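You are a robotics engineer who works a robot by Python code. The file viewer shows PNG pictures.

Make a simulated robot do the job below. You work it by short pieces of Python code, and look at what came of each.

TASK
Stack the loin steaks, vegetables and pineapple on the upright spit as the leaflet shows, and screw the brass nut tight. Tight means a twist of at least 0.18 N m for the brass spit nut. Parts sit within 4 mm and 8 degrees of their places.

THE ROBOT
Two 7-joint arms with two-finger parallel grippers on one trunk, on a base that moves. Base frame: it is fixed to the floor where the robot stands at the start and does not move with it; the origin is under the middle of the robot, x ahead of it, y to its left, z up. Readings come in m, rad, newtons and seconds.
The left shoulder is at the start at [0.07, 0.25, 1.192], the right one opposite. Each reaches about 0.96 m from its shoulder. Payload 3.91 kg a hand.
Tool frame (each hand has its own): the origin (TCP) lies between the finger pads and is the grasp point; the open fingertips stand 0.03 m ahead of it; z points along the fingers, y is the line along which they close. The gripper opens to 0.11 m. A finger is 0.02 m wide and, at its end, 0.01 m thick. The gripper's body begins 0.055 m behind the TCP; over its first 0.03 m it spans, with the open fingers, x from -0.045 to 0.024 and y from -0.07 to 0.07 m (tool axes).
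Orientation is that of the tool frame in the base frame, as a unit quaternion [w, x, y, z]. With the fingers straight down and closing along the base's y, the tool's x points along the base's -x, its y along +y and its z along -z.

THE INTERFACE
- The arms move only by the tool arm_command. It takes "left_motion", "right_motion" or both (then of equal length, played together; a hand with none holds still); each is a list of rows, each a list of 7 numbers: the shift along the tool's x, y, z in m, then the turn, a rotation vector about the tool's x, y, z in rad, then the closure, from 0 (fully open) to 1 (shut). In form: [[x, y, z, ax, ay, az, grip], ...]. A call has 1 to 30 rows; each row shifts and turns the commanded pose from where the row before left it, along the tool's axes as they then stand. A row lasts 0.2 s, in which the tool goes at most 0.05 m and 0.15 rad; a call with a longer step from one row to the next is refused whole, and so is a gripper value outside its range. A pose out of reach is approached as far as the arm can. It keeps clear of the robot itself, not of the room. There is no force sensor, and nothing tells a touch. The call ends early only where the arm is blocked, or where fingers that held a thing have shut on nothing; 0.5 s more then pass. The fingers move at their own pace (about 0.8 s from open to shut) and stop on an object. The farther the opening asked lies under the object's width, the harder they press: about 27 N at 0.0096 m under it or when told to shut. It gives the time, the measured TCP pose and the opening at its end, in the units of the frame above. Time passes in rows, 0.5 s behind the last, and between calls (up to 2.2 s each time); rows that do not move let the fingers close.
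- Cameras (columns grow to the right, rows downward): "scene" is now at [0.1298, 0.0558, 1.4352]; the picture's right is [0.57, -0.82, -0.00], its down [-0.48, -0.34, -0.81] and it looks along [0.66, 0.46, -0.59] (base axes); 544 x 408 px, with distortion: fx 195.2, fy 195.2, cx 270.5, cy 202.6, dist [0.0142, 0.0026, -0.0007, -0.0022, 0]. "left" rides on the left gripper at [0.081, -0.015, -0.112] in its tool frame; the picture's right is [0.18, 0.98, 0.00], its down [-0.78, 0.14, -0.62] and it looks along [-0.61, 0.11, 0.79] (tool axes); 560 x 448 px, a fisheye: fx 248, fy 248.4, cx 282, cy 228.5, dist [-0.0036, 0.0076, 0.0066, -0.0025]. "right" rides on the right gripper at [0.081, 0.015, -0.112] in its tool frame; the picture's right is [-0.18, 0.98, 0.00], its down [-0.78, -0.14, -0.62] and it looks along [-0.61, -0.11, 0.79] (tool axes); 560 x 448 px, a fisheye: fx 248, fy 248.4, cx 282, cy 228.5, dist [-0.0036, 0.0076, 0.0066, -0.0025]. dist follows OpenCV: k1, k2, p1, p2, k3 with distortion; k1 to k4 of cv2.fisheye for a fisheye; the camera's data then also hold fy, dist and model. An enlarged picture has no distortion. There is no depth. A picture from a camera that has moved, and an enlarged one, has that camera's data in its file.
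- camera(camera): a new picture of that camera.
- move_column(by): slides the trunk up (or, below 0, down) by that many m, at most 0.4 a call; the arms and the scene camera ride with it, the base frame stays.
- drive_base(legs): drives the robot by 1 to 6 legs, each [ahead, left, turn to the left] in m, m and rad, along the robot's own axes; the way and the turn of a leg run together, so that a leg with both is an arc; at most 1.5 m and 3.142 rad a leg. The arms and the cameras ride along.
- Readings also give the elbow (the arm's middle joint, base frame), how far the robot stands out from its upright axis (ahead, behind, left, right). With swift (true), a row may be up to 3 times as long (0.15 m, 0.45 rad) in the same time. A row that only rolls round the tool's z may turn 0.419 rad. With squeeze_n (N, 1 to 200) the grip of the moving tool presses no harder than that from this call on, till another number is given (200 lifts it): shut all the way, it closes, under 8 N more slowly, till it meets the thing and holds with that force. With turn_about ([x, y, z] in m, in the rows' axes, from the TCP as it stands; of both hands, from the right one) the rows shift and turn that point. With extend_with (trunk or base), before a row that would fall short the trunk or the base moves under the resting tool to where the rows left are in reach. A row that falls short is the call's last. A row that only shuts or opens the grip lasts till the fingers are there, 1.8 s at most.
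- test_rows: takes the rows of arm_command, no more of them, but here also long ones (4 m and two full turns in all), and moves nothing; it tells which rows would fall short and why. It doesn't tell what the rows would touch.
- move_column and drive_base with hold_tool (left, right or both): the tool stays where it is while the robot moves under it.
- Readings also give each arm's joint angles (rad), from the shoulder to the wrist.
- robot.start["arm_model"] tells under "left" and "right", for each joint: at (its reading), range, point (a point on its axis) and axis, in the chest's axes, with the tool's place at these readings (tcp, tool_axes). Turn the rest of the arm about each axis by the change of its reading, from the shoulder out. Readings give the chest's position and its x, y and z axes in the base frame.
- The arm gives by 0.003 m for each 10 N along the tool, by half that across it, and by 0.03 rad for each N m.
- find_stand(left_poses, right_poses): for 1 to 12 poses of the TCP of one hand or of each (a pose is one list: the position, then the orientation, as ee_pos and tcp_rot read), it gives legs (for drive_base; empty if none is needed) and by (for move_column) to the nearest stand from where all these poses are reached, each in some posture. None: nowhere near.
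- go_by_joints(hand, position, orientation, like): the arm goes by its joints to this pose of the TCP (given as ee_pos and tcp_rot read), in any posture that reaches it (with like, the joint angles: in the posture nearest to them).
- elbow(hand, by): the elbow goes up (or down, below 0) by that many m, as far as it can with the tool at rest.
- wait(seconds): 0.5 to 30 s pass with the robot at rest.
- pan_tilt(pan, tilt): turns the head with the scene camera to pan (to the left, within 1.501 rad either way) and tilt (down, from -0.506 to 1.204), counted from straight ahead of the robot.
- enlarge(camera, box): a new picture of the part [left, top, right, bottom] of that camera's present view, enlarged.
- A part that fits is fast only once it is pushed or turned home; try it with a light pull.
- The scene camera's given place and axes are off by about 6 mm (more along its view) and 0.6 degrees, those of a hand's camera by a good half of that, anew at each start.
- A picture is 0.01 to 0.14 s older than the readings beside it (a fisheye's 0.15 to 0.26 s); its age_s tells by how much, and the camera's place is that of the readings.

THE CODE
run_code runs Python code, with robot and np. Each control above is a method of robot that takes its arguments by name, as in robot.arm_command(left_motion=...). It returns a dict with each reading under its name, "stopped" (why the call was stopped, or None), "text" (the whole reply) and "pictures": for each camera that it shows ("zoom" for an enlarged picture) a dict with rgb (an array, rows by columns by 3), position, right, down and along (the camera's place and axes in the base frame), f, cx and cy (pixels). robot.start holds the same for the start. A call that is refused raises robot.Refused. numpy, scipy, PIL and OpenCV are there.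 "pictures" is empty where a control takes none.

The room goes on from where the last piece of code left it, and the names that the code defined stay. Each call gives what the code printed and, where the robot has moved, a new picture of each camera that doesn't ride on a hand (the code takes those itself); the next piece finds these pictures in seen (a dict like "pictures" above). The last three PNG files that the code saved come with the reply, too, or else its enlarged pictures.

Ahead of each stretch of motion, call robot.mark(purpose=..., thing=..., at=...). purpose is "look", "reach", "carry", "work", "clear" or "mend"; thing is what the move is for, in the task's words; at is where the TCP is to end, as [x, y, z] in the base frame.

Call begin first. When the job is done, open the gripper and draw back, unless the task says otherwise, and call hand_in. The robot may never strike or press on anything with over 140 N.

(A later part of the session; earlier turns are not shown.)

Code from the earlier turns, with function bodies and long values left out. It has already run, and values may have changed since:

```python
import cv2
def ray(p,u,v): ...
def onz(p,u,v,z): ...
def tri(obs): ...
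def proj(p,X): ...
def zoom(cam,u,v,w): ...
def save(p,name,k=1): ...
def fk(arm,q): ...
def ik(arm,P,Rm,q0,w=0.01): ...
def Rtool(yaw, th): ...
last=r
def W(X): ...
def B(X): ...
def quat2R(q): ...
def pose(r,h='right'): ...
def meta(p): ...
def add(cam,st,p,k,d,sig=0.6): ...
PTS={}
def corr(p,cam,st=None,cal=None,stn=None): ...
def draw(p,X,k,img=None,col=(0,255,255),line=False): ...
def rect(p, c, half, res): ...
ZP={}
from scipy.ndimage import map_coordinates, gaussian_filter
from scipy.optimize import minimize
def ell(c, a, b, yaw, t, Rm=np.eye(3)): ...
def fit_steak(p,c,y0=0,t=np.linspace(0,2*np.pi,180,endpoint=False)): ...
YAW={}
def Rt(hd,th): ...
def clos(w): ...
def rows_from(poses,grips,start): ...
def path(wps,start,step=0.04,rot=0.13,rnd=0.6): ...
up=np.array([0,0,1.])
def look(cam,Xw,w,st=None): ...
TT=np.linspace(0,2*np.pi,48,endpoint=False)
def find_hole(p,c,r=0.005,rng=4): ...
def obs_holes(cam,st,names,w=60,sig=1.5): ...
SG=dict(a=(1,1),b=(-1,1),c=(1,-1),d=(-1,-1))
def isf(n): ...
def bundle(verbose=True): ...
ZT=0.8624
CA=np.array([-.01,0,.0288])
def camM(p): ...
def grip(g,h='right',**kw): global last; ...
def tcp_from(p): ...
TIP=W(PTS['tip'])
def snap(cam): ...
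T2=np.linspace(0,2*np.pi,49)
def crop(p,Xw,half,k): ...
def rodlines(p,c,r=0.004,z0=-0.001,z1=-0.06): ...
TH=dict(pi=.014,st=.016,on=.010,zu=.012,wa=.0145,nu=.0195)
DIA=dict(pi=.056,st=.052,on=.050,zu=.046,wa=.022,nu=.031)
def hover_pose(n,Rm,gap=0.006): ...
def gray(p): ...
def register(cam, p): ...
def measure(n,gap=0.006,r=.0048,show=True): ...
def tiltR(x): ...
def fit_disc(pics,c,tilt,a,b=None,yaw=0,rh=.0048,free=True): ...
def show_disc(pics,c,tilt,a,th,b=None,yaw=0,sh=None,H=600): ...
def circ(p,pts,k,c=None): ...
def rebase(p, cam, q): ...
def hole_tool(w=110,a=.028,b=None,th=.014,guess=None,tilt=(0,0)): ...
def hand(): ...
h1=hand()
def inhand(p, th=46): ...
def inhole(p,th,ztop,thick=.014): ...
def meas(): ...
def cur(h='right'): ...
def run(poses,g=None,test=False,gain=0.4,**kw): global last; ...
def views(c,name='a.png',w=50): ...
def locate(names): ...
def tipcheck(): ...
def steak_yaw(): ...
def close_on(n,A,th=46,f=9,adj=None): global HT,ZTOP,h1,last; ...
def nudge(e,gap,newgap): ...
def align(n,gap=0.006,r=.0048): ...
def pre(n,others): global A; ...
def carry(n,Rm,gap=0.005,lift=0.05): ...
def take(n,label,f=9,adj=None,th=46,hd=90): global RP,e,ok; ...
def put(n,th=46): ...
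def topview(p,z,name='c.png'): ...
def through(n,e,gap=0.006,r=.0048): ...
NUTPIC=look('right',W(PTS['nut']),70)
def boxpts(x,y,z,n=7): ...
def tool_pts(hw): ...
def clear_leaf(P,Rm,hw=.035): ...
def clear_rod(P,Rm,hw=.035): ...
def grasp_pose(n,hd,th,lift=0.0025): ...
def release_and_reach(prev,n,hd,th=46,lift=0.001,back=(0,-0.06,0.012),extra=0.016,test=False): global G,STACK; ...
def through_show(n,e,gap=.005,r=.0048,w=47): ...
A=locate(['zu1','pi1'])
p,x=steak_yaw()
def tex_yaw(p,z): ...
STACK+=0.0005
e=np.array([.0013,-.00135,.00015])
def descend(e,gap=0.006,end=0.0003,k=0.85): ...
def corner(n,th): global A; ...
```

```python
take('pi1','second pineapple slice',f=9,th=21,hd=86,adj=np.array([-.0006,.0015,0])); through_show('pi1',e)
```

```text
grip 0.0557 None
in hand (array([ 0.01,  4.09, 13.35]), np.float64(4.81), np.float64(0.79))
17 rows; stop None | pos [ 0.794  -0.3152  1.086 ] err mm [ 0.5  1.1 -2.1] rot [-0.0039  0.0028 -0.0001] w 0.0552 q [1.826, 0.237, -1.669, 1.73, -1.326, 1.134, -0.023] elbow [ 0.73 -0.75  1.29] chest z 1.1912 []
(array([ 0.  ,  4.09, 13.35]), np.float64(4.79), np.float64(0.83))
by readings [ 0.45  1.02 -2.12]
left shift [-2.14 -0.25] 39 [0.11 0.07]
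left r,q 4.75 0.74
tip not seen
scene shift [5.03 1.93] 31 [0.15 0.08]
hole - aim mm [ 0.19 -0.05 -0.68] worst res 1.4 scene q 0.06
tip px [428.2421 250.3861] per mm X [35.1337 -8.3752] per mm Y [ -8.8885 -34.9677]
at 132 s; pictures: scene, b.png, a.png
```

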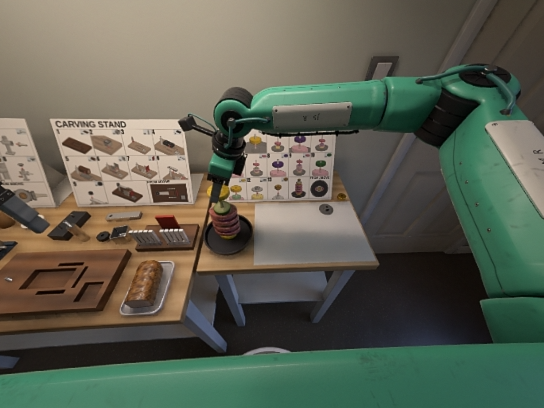

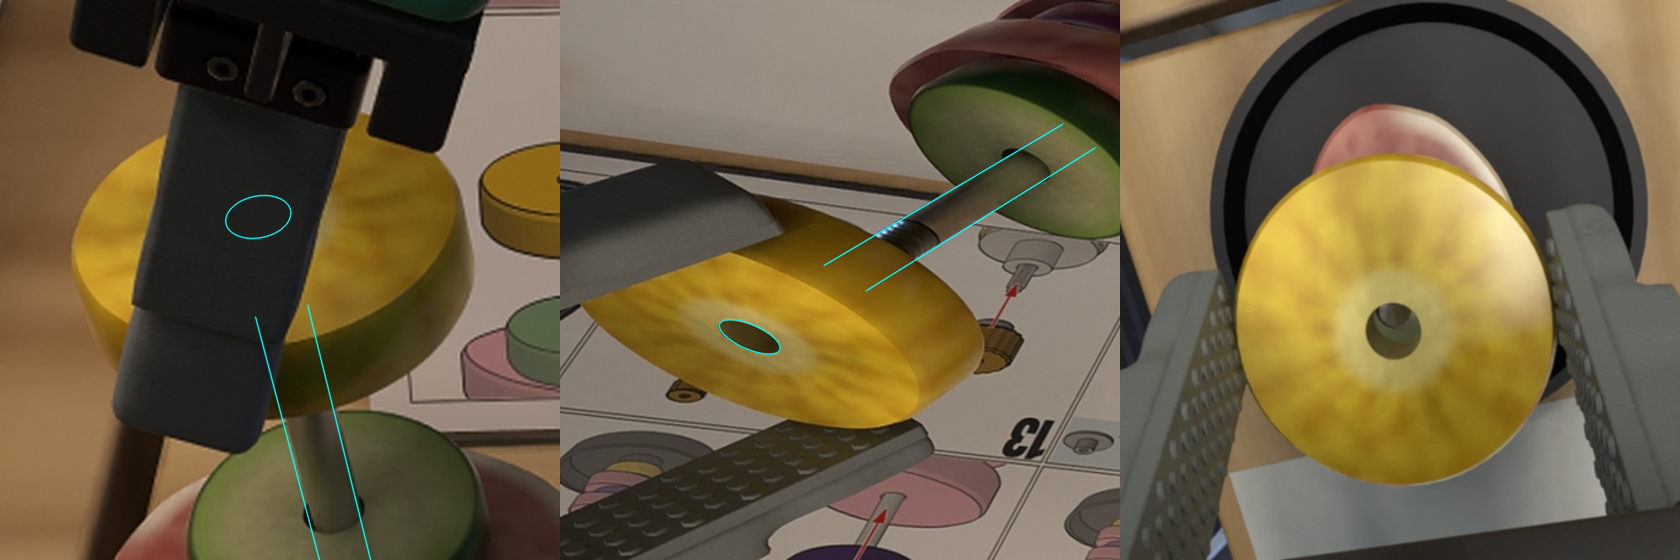

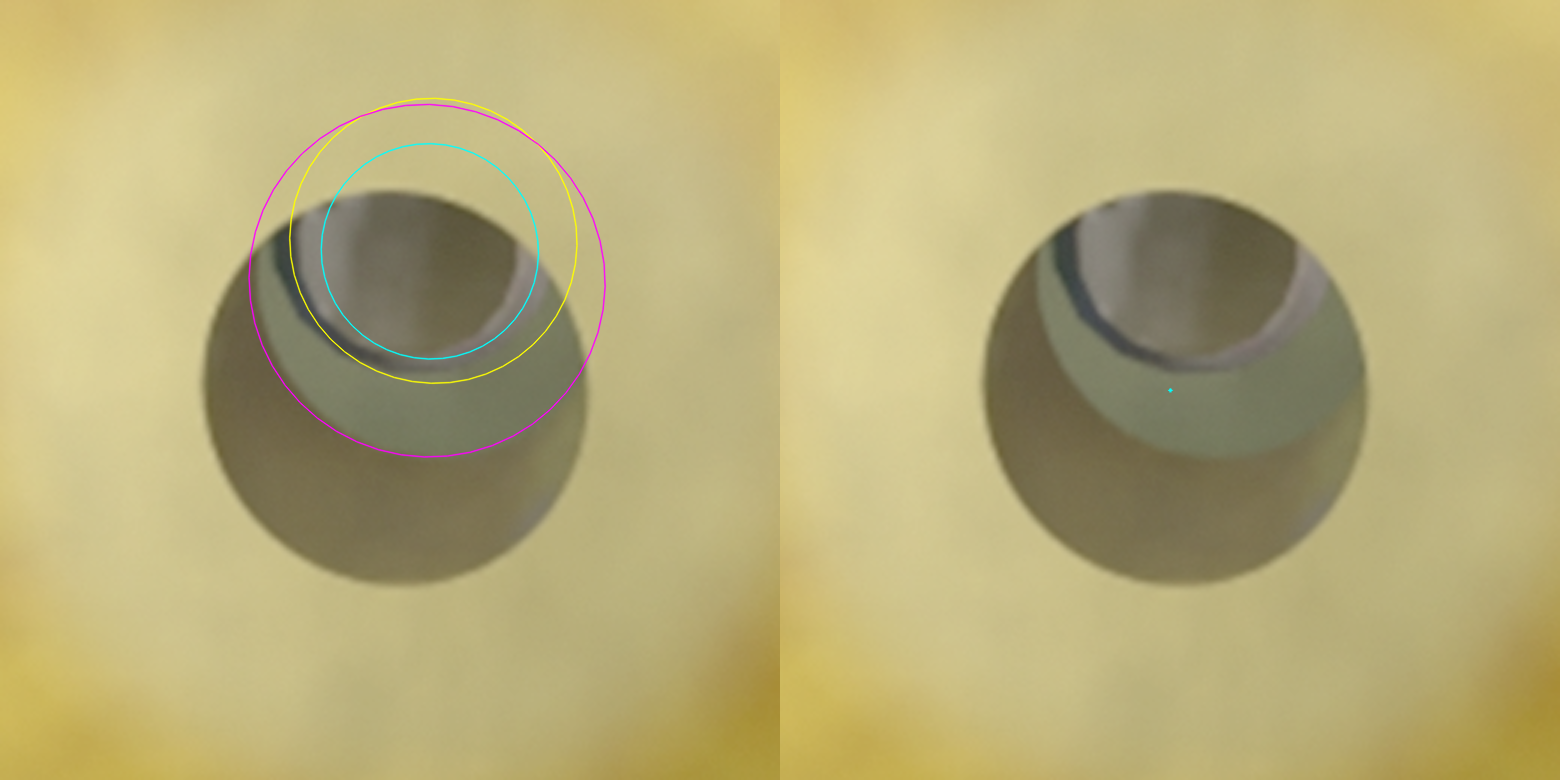

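```python
e=np.array([.00065,-.0003,-.001]); put('pi1',21)
pw=corr(look('scene',W(PTS['wash']),24),'scene'); c,r_,q=find_hole(pw,W(PTS['wash']),.0048); print(c-W(PTS['wash']))
im=draw(pw,B(ell(c,.011,.011,0,T2)),2,line=True)
for dz,rr in((.012,.011),(.012,.027),(.0145,.027)): draw(pw,B(ell(c-up*dz,rr,rr,0,T2)),2,im,line=True)
save(im,'b.png')
```

```text
9 rows; stop None | pos [ 0.7936 -0.3156  1.0384] err mm [ 0.5 -0.   0.8] rot [-0.0024  0.0016 -0.001 ] w 0.0553 q [1.775, 0.232, -1.733, 1.749, -1.393, 1.061, -0.005] elbow [ 0.74 -0.75  1.27] chest z 1.1909 []
(array([-2.84, -2.59, 13.35]), np.float64(4.82), np.float64(0.35))
[-0.0006  0.0003  0.    ]
at 133 s; pictures: scene, a.png, b.png
```

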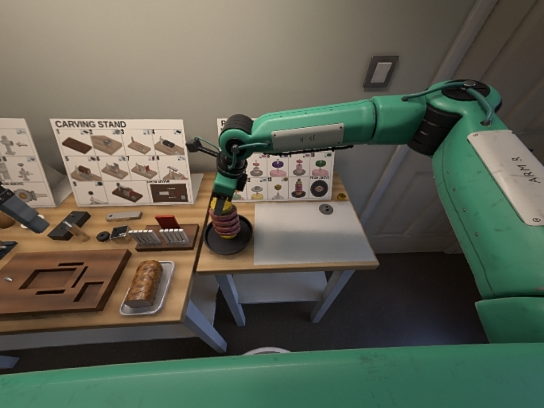

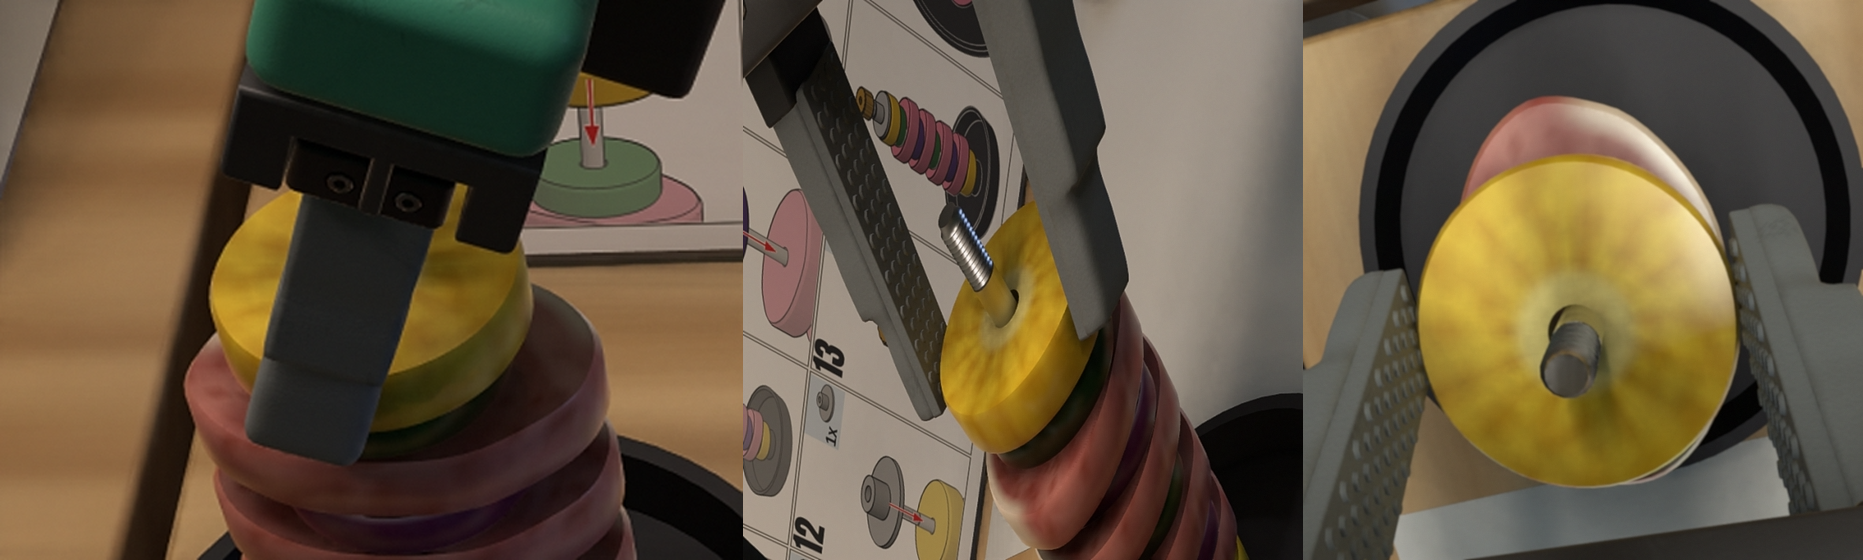

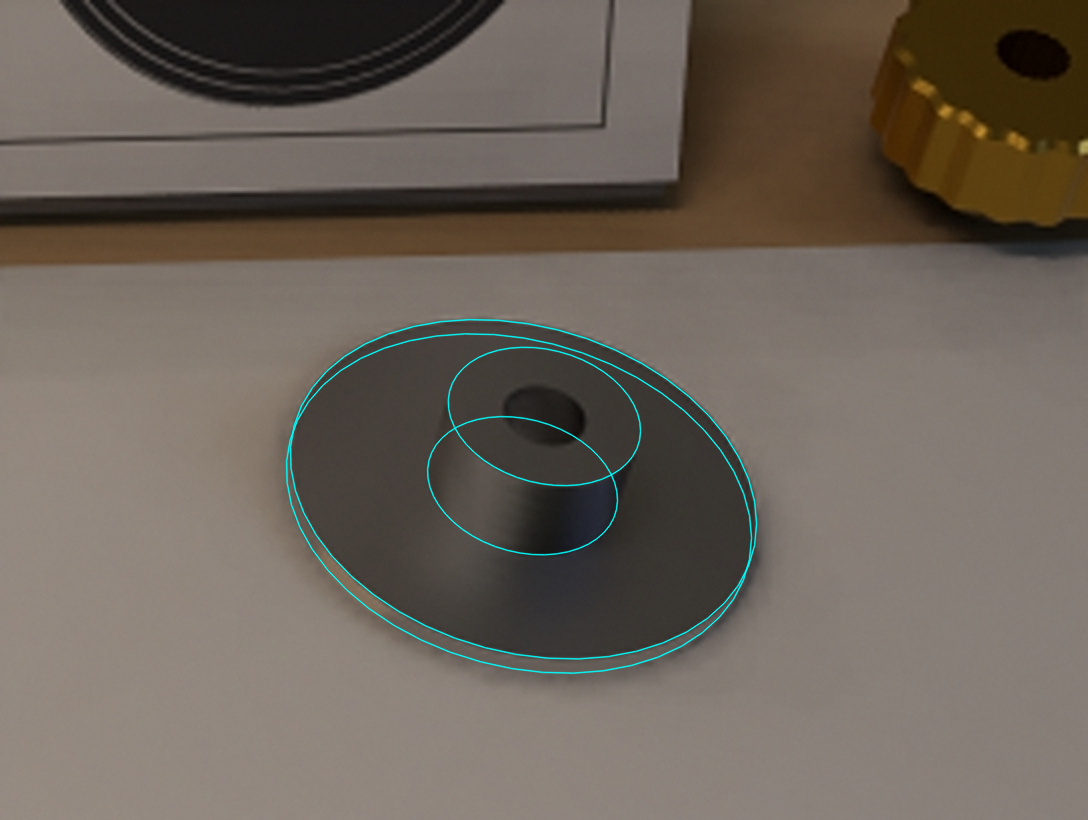

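```python
PTS['wash']=PTS['wash']+B([-.0007,.0008,0])
release_and_reach('pi1','wash',90,th=21,lift=0.0047,back=(0,-0.06,0.012),extra=0.018)
corner('wash',21); tipcheck()
```

```text
clear leaflet 15.7 rod 31.7
grip 0.0736 None [ 0.7934 -0.3156  1.0383]
17 rows; stop None | pos [ 0.9014 -0.6702  0.8972] err mm [-0.2 -2.4 -0.3] rot [ 0.0028  0.0004 -0.0027] w 0.041 q [1.527, 0.867, -1.806, 1.609, -1.309, 1.061, -0.927] elbow [ 0.63 -0.97  1.18] chest z 1.1927 []
corner by readings [-0.24 -3.48  4.37] in hand (array([ 0.69,  5.34, 10.18]), np.float64(3.43), np.float64(0.75))
scene shift [0.99 3.42] 38 [0.87 0.32]
 match 0.91
left shift [-0.96 -0.56] 71 [0.12 0.05]
 match 0.96
tip moved mm [-0.15 -0.29 -0.2 ]
at 138 s; pictures: scene, a.png
```

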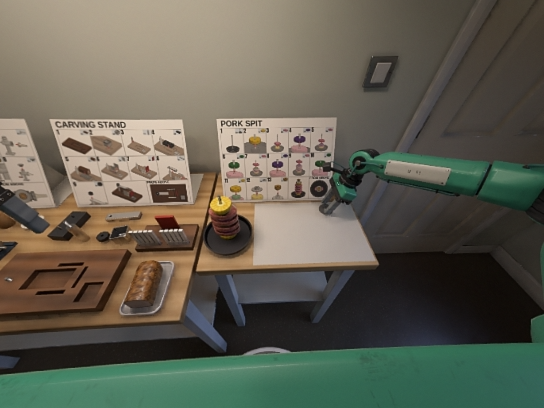

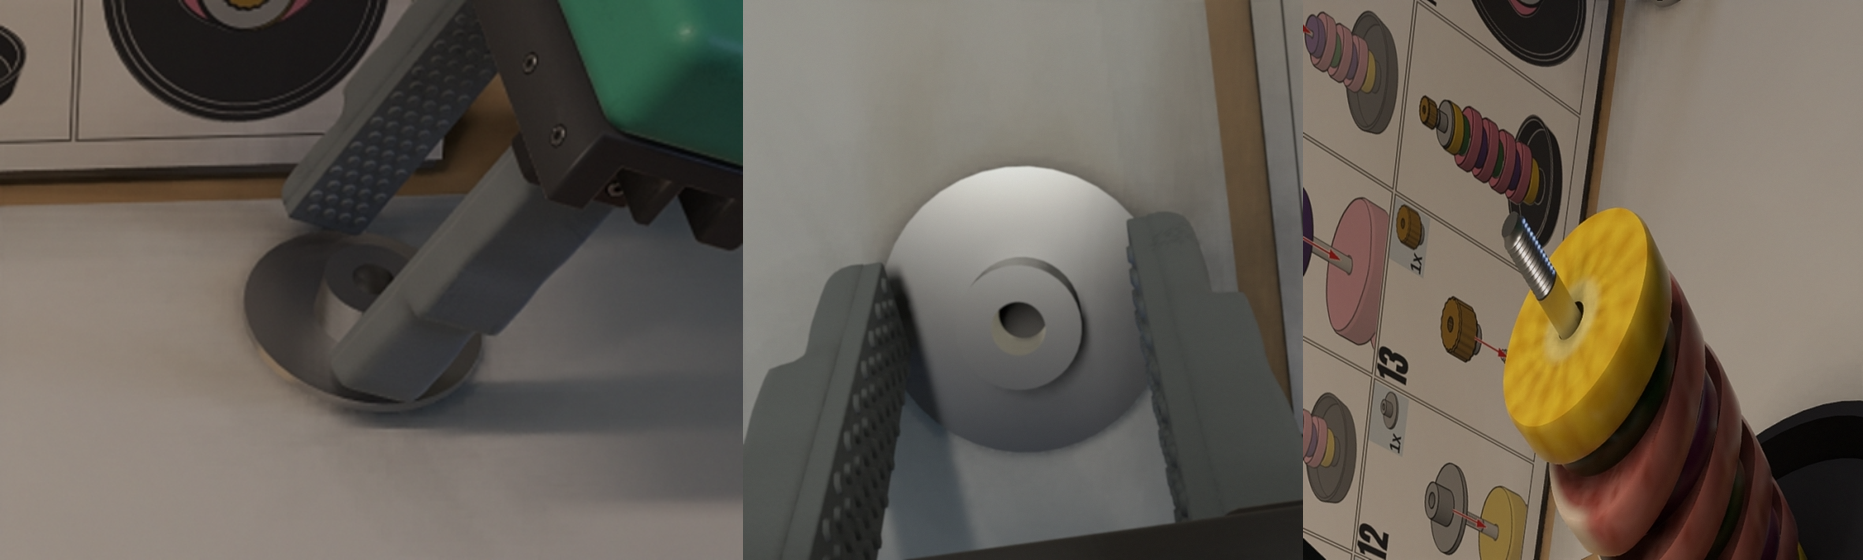

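```python
RINGS=dict(wa=[(0,.0048,1),(0,.011,1),(.012,.027,1.5)],nu=[(0,.0043,2),(0,.0155,.5)])
def find_rings(p,c,kind,rng=4):
    im=np.log(gaussian_filter(np.asarray(p['rgb']).astype(float),(1,1,0))+10)
    U=np.stack([np.cos(TT),np.sin(TT),0*TT],1)
    def sc(x):
        tot=0
        for dz,r_,wt in RINGS[kind]:
            cc=np.array(c)+[x[0]*1e-3,x[1]*1e-3,-dz]; v=[]
            for d in(-.0004,.0004):
                uv=proj(p,B(cc+U*(r_+d))); v.append(np.stack([map_coordinates(im[...,k],[uv[:,1],uv[:,0]],order=1,mode='nearest') for k in range(3)],1))
            tot-=wt*np.sqrt(np.linalg.norm(v[1]-v[0],axis=1)).mean()
        return tot
    g=np.arange(-rng,rng+.1,.4); x0=np.array(min(([a,b] for a in g for b in g),key=sc))
    s=minimize(sc,x0,method='Nelder-Mead',options=dict(initial_simplex=np.vstack([x0,x0+np.eye(2)*.2]),xatol=.01,fatol=1e-5))
    return np.array(c)+[s.x[0]*1e-3,s.x[1]*1e-3,0],-s.fun
def draw_rings(p,c,kind,k):
    im=None
    for dz,r_,_ in RINGS[kind]: im=draw(p,B(ell(c-up*dz,r_,r_,0,T2)),k,im,line=True)
    return im
def inring(p,th,ztop,kind,dy=.003):
    q=inhand(p,th); A0=Rt(90,th)@CA; c,sc=find_rings(q,A0+[0,dy,ztop],kind); print('in hand',((c-A0)*1e3).round(2),round(sc,2)); return Rt(90,th).T@c,q,c
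_=inring(hand(),21,.0102,'wa')
close_on('wash',A,th=21,f=18,adj=np.array([0,.002,0]))
HT,q,c=inring(h1,21,ZTOP,'wa'); save(draw_rings(q,c,'wa',1.3),'a.png')
RP=Rt(112,21); robot.mark(purpose='carry',thing='steel top disc',at=B(hover_pose('wash',RP,STACK-TIP[2])[0]).tolist())
ps=carry('wash',RP); print(min(clear_leaf(*p,.011) for p in ps)); run(ps); HT,q,c=inring(hand(),21,ZTOP,'wa')
def align2(n,gap=.005):
    k=n[:2]; c0=TIP+up*(TH[k]+gap); P,Rm=meas(); e0=P+Rm@HT-c0; print('by readings',(e0*1e3).round(2)); obs=[]
    for cam in('scene','left'):
        q=register(cam,snap(cam)); c,sc=find_rings(q,c0+e0,k,5); obs.append((q,*proj(q,B(c)))); print(cam,((c-c0)*1e3).round(2),round(sc,2))
    X,res=tri(obs); X=W(X); print('hole - aim mm',((X-c0)*1e3).round(2),'res',np.round(np.array(res)*1e3,2)); ims=[]
    for q,_,_ in obs:
        q=crop(q,TIP,200,1); im=draw_rings(q,X,k,1.4)
        for l in rodlines(q,TIP): draw(q,l,1.4,im,line=True)
        ims.append(im)
    save(np.hstack(ims+[hand()['rgb']]),'b.png'); return X-c0
e=align2('wash')
def through_show(n,e,gap=.005,r=.0048,w=47):
    full=robot.camera(camera='right')['pictures']['right']; tp,tr=tcp_from(full); c=W(tp+tr@HT)
    pc=corr(look('right',c,w),'right')
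    tip=c-e-up*(TH[n[:2]]+gap); q=crop(pc,c,130,3); q['rgb']=(255*(q['rgb']/255.)**.6)
    im=draw(q,B(ell(tip,.003,.003,0,T2)),3,line=True); draw(q,B(ell(tip-up*.0015,.004,.004,0,T2)),3,im,line=True,col=(255,255,0))
    for dz in(0,TH[n[:2]]): draw(q,B(ell(c-up*dz,r,r,0,T2)),3,im,line=True,col=(255,0,255))
    save(np.hstack([im,draw(q,B([c]),3)]),'c.png'); o=proj(q,B(tip))*3
    print('tip px',o,'per mm X',proj(q,B(tip+[.001,0,0]))*3-o,'per mm Y',proj(q,B(tip+[0,.001,0]))*3-o)
through_show('wash',e)
```

```text
in hand [ 0.13  3.82 10.2 ] 2.2
grip 0.0216 None
in hand (array([ 0.64,  3.53, 10.18]), np.float64(3.39), np.float64(0.71))
in hand [ 0.01  1.92 10.18] 2.21
29.1
19 rows; stop None | pos [ 0.7946 -0.3127  1.0906] err mm [-0.4  1.3 -1.2] rot [-0.002  -0.0074 -0.0019] w 0.0212 q [1.801, 0.211, -1.644, 1.625, -1.159, 1.222, -0.583] elbow [ 0.74 -0.74  1.28] chest z 1.1917 []
in hand [-0.05  2.   10.18] 2.53
by readings [-0.33  1.28 -1.25]
scene shift [4.98 1.38] 29 [0.21 0.26]
scene [-0.91 -0.88 -1.25] 1.26
left shift [-2.28 -0.29] 34 [0.15 0.12]
left [ 0.33 -1.05 -1.25] 2.4
hole - aim mm [-0.19 -0.73 -1.35] res [0.41 0.41]
tip px [438.7938 228.8598] per mm X [34.8083  7.5847] per mm Y [  7.3606 -34.4381]
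at 143 s; pictures: scene, a.png, b.png, c.png
```

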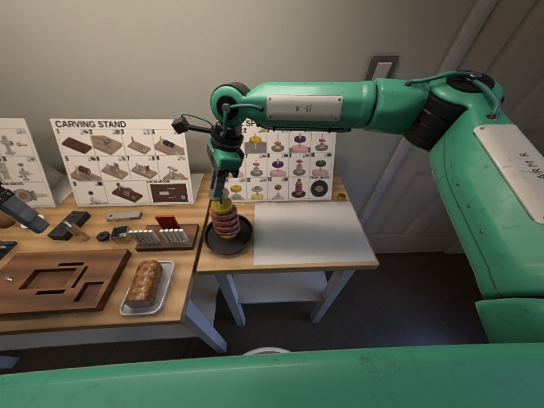

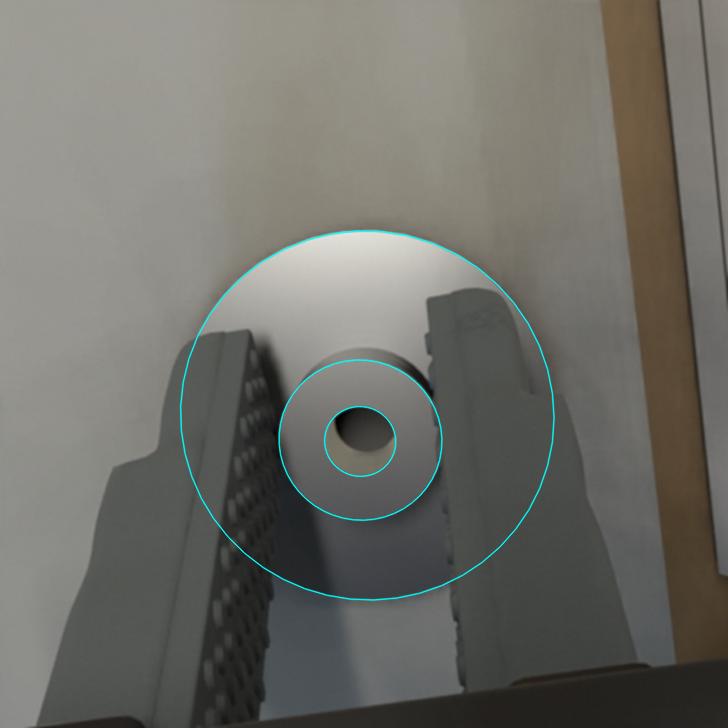

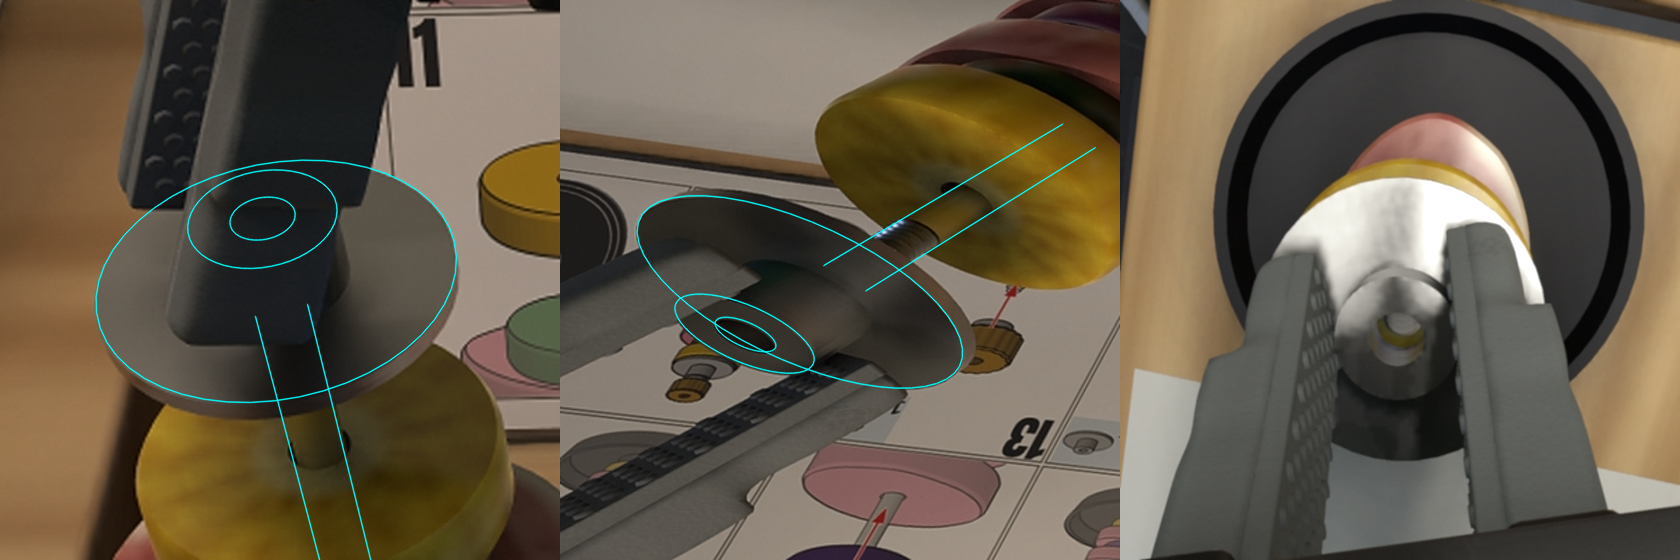

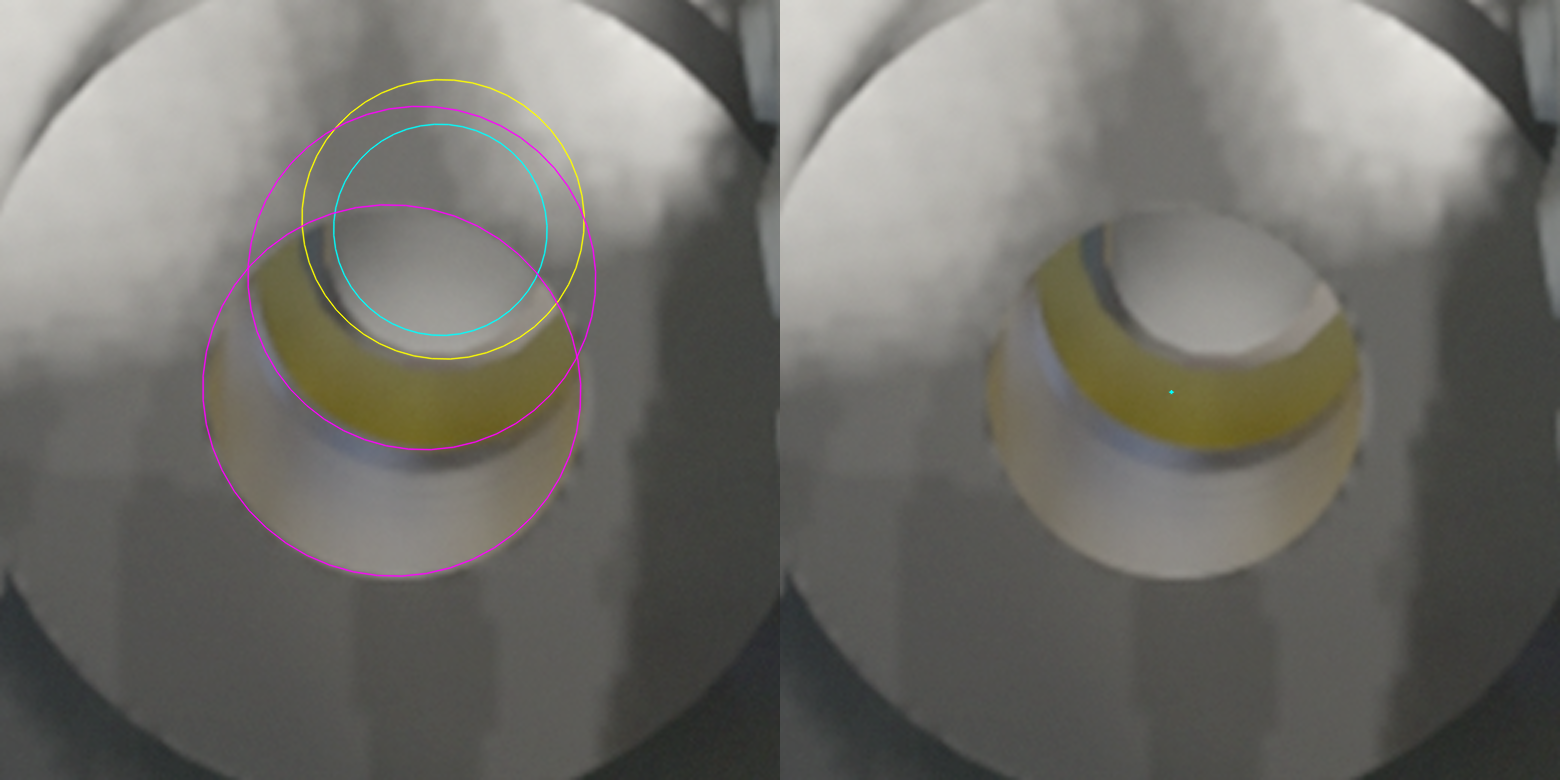

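```python
e=np.array([-.0001,-.0005,-.0013]); run(descend(e,.005),gain=0.2); views([*TIP[:2],STACK+0.012])
print(last["right joints allow a turn about the tool's z of"])
pn=corr(NUTPIC,'right'); ps_=corr(look('scene',W(PTS['nut']),16),'scene'); ims=[]
for p in(pn,ps_):
    c,r_,q=find_hole(p,W(PTS['nut']),.0043); print(c-W(PTS['nut']),r_); k=700/p['rgb'].shape[0]; im=None
    for dz,rr in((0,.016),(.014,.016),(.0195,.009)): im=draw(p,B(ell(c-up*dz,rr,rr,0,T2)),k,im,line=True)
    ims.append(im[:700])
save(np.hstack(ims),'b.png')
save(zoom('scene',277,188,20),'c.png',1.6)
```

```text
8 rows; stop None | pos [ 0.7957 -0.3126  1.0582] err mm [0.9 0.4 2.3] rot [ 0.0015 -0.0053 -0.0018] w 0.0212 q [1.754, 0.209, -1.676, 1.635, -1.206, 1.18, -0.581] elbow [ 0.74 -0.74  1.26] chest z 1.1917 []
[4.538, -2.443]
[0.0001 0.0006 0.    ] 4.242148745690454
[-0.0003 -0.0003  0.    ] 4.226109257058303
at 144 s; pictures: scene, a.png, b.png, c.png
```

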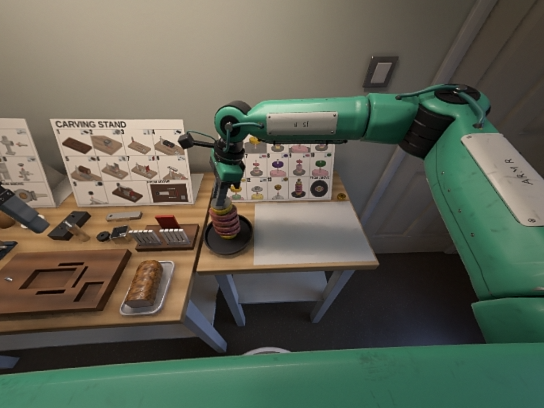

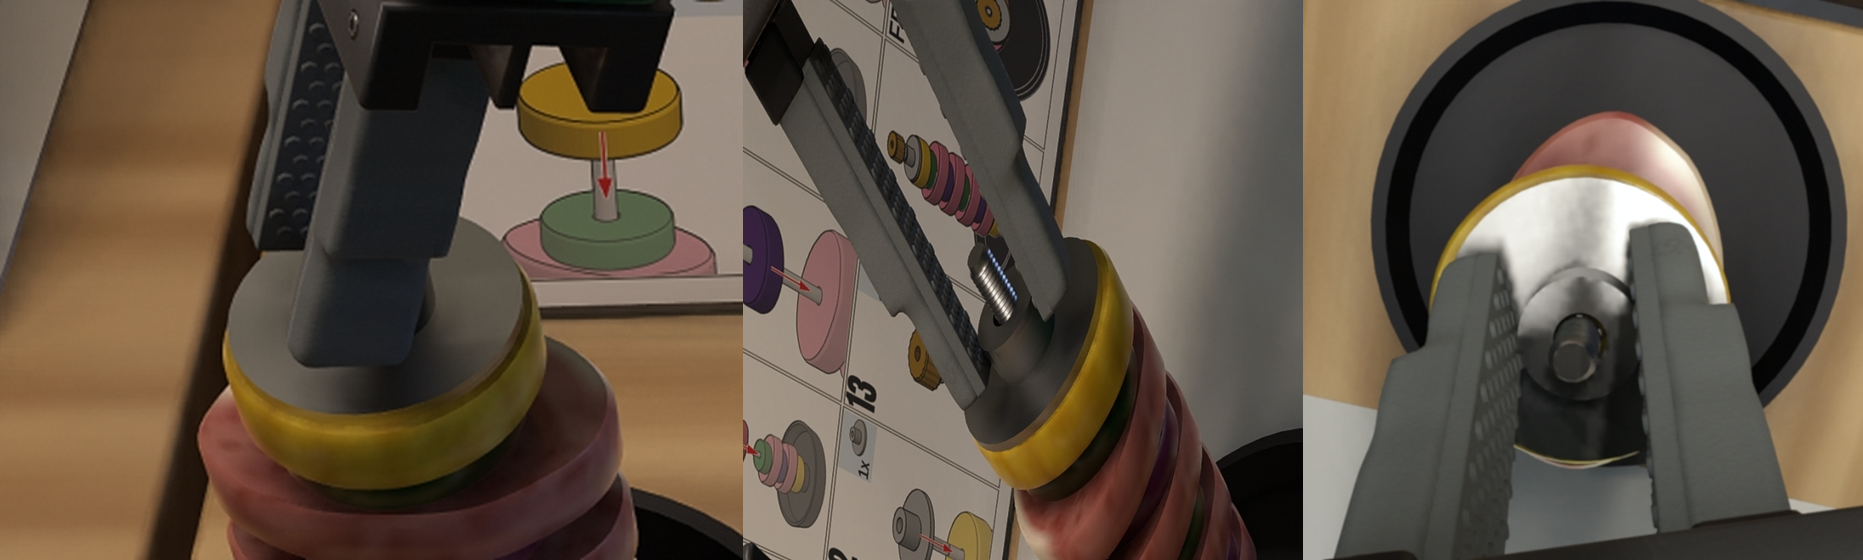

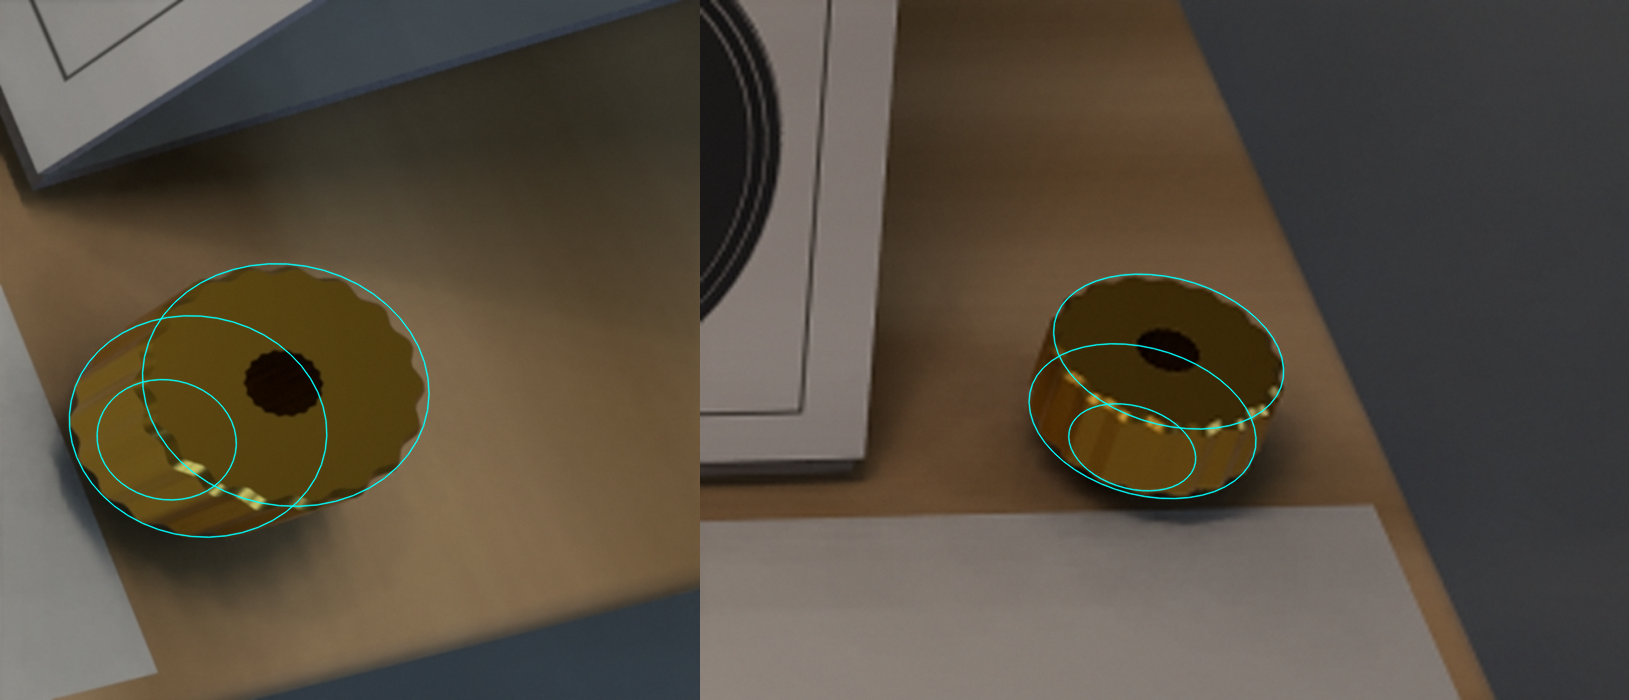

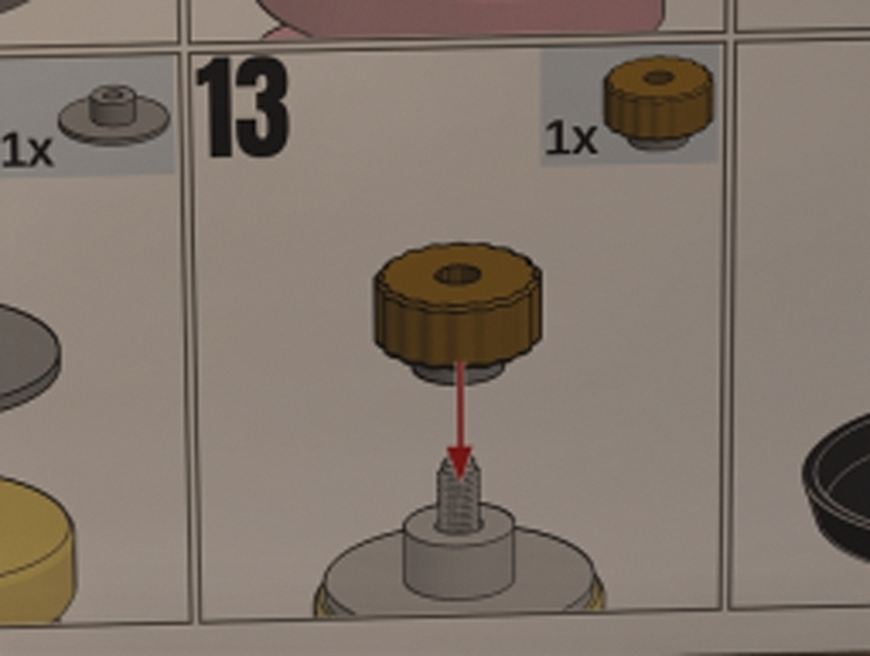

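```python
DIA['nu']=.032; PTS['nut']=PTS['nut']+B([-.0003,.0012,0])
release_and_reach('wash','nut',82,th=0,lift=0.0055,back=(0.012,-0.04,0.03),extra=0.016)
P,Rm=meas(); A=P+Rm@CA; ZTOP=W(PTS['nut'])[2]-A[2]; print(ZTOP)
HB=[222.,160.,342.,280.]
HT,q,c=inring(hand(),0,ZTOP,'nu',dy=.01); print(HT)
save(np.hstack([draw_rings(q,c,'nu',1),cv2.resize(look('scene',W(PTS['nut']),30)['rgb'],(743,560))]),'a.png')
qs=register('scene',snap('scene')); ql=register('left',snap('left')); obs=[]
for q in(qs,ql):
    c,sc=find_rings(q,[*TIP[:2],STACK+.001],'wa'); obs.append((q,*proj(q,B(c))))
HUB,res=tri(obs); HUB=W(HUB); print('hub top',HUB,HUB-TIP,STACK,res); tipcheck()
save(np.hstack([draw_rings(crop(q,TIP,200,1),HUB,'wa',1.8) for q in(qs,ql)]),'b.png')
BEFORE={c:look(c,[*TIP[:2],0.95],w) for c,w in(('scene',91),('left',84))}; save(BEFORE['scene'],'c.png',2)
```

```text
clear leaflet 10.9 rod 15.0
grip 0.0393 None [ 0.7951 -0.3112  1.0554]
19 rows; stop None | pos [ 0.9545 -0.7374  0.8954] err mm [-0.2 -0.5 -1.3] rot [-0.0008  0.0037  0.0027] w 0.0485 q [1.644, 0.738, -1.97, 1.405, -1.454, 1.239, -0.791] elbow [ 0.66 -0.93  1.21] chest z 1.1912 []
0.015373656271398528
in hand [ 0.02 12.18 15.37] 3.11
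[0.0022 0.     0.0134]
scene shift [1.24 2.91] 37 [1.17 0.61]
left shift [-1.46 -0.16] 80 [0.13 0.09]
hub top [ 0.7941 -0.3112  1.0364] [ 0.0002  0.0001 -0.0156] 1.0344895715699023 [0.00018111407591568196, 0.00018111407591585833]
scene shift [1.34 2.94] 36 [1.15 0.71]
 match 0.96
left shift [-1.47 -0.16] 80 [0.13 0.09]
 match 0.92
tip moved mm [-0.12 -0.2  -0.13]
at 149 s; pictures: scene, a.png, b.png, c.png
```

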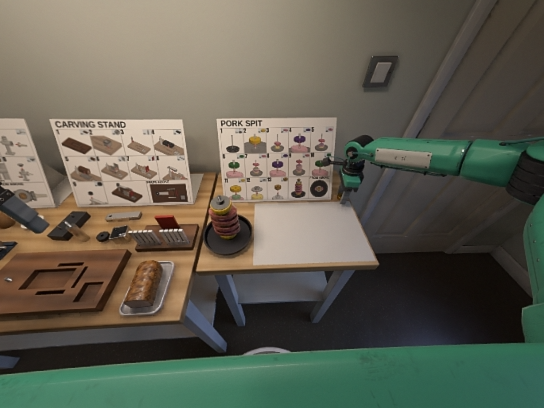

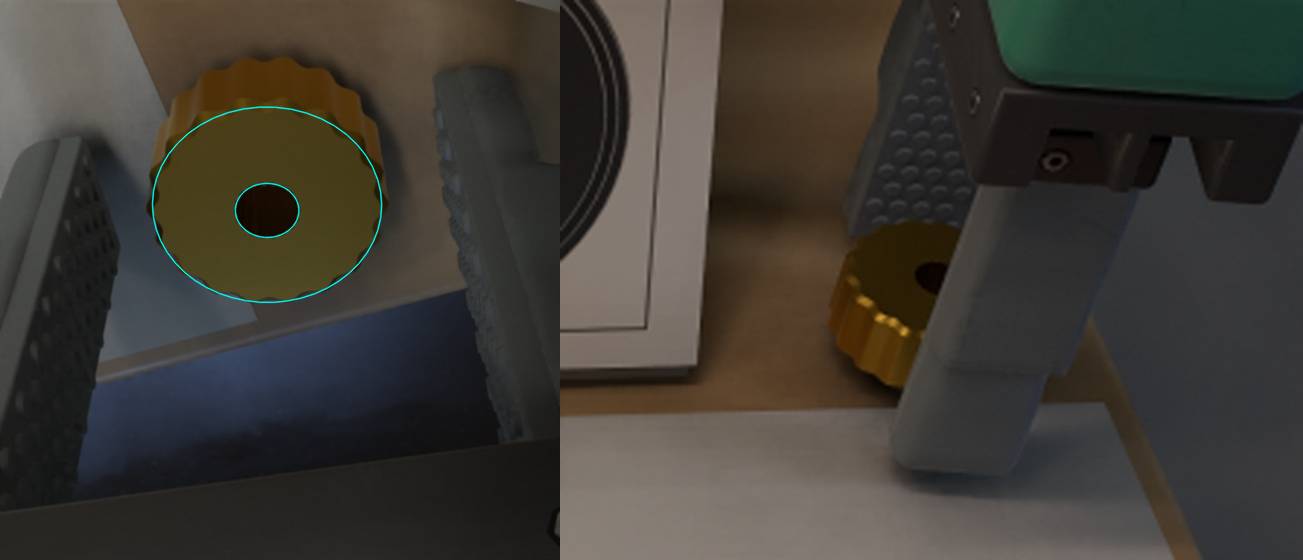

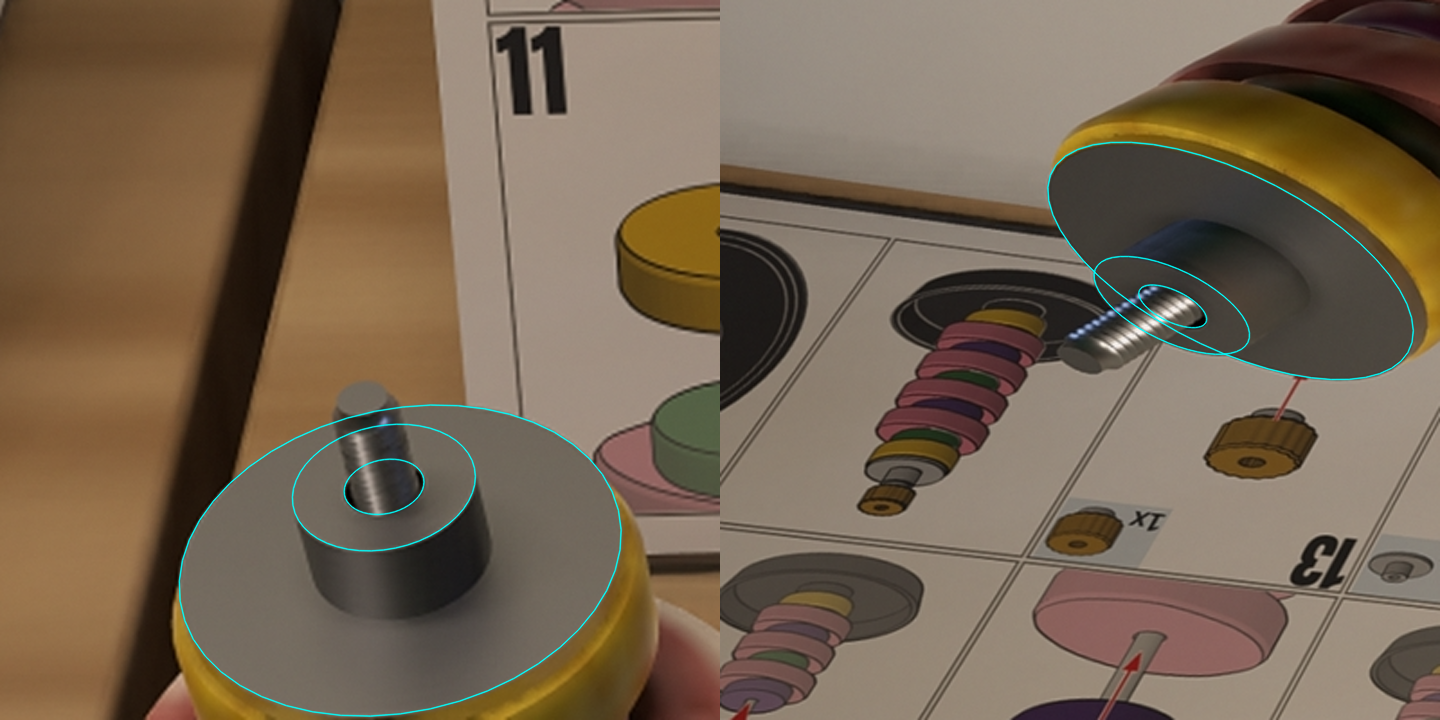

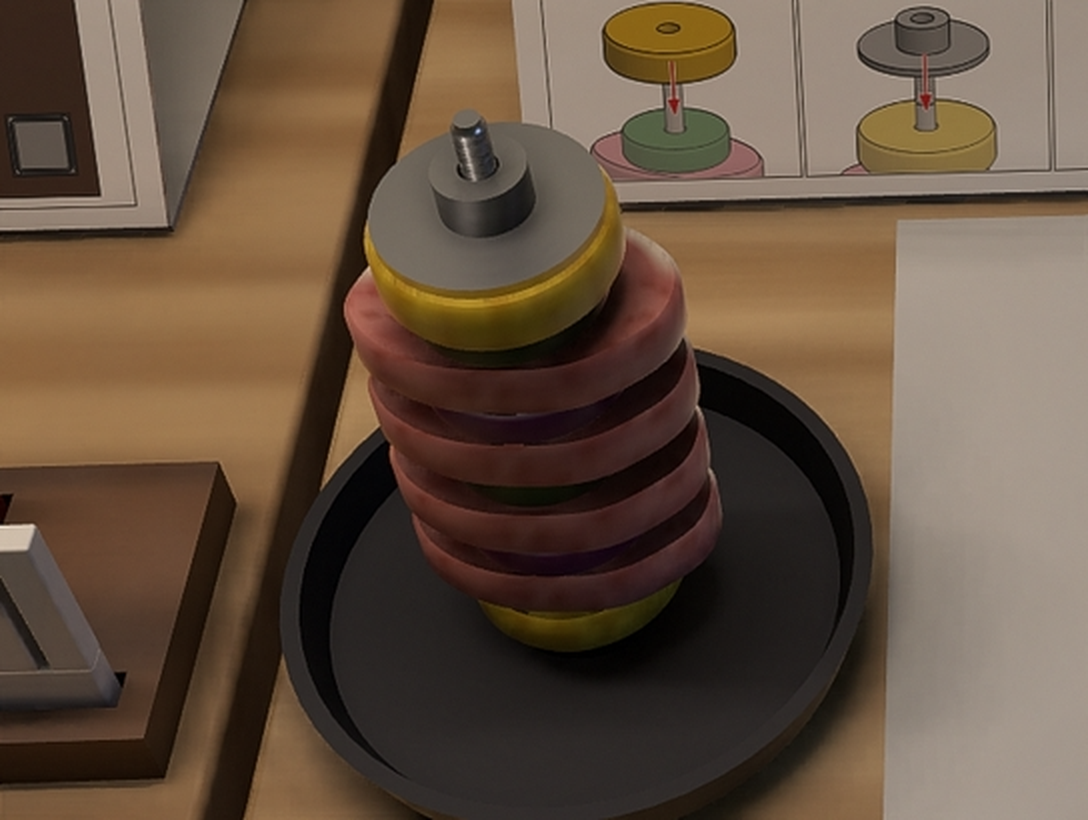

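```python
ph=hand(); q=inhand(ph,0); hw=last['right_grip_width']/2; R0=Rt(90,0)
q['rgb']=255*(q['rgb']/255.)**.6
fcs=[B(R0@[a*.01,b*(hw+.001),z_]) for a,b in SG.values() for z_ in(.0288,)]
im=draw(q,fcs,2)
for a,b in SG.values(): draw(q,[B(R0@[a*.01,b*(hw+.001),z_]) for z_ in(.02,-.02)],2,im,line=True)
print((proj(q,fcs)*2+.5).round()); o=proj(q,fcs[0])*2; print('per mm x',proj(q,fcs[0]+B(R0@[.001,0,0]))*2-o,'y',proj(q,fcs[0]+B(R0@[0,.001,0]))*2-o)
save(im,'a.png')
p=corr(look('scene',W(PTS['nut']),24),'scene'); P,Rm=meas(); p['rgb']=255*(p['rgb']/255.)**.6
im=draw(p,[B(P+Rm@[a*.01,b*(hw+d),.0288]) for a,b in SG.values() for d in(.001,)],2); draw(p,B(ell(P+Rm@HT,.016,.016,0,T2)),2,im,line=True); save(im,'b.png')
```

```text
[[867. 152.]
 [895. 393.]
 [171. 274.]
 [246. 499.]]
per mm x [ -1.464  -13.0682] y [14.2928 -2.4978]
at 149 s; pictures: a.png, b.png
```

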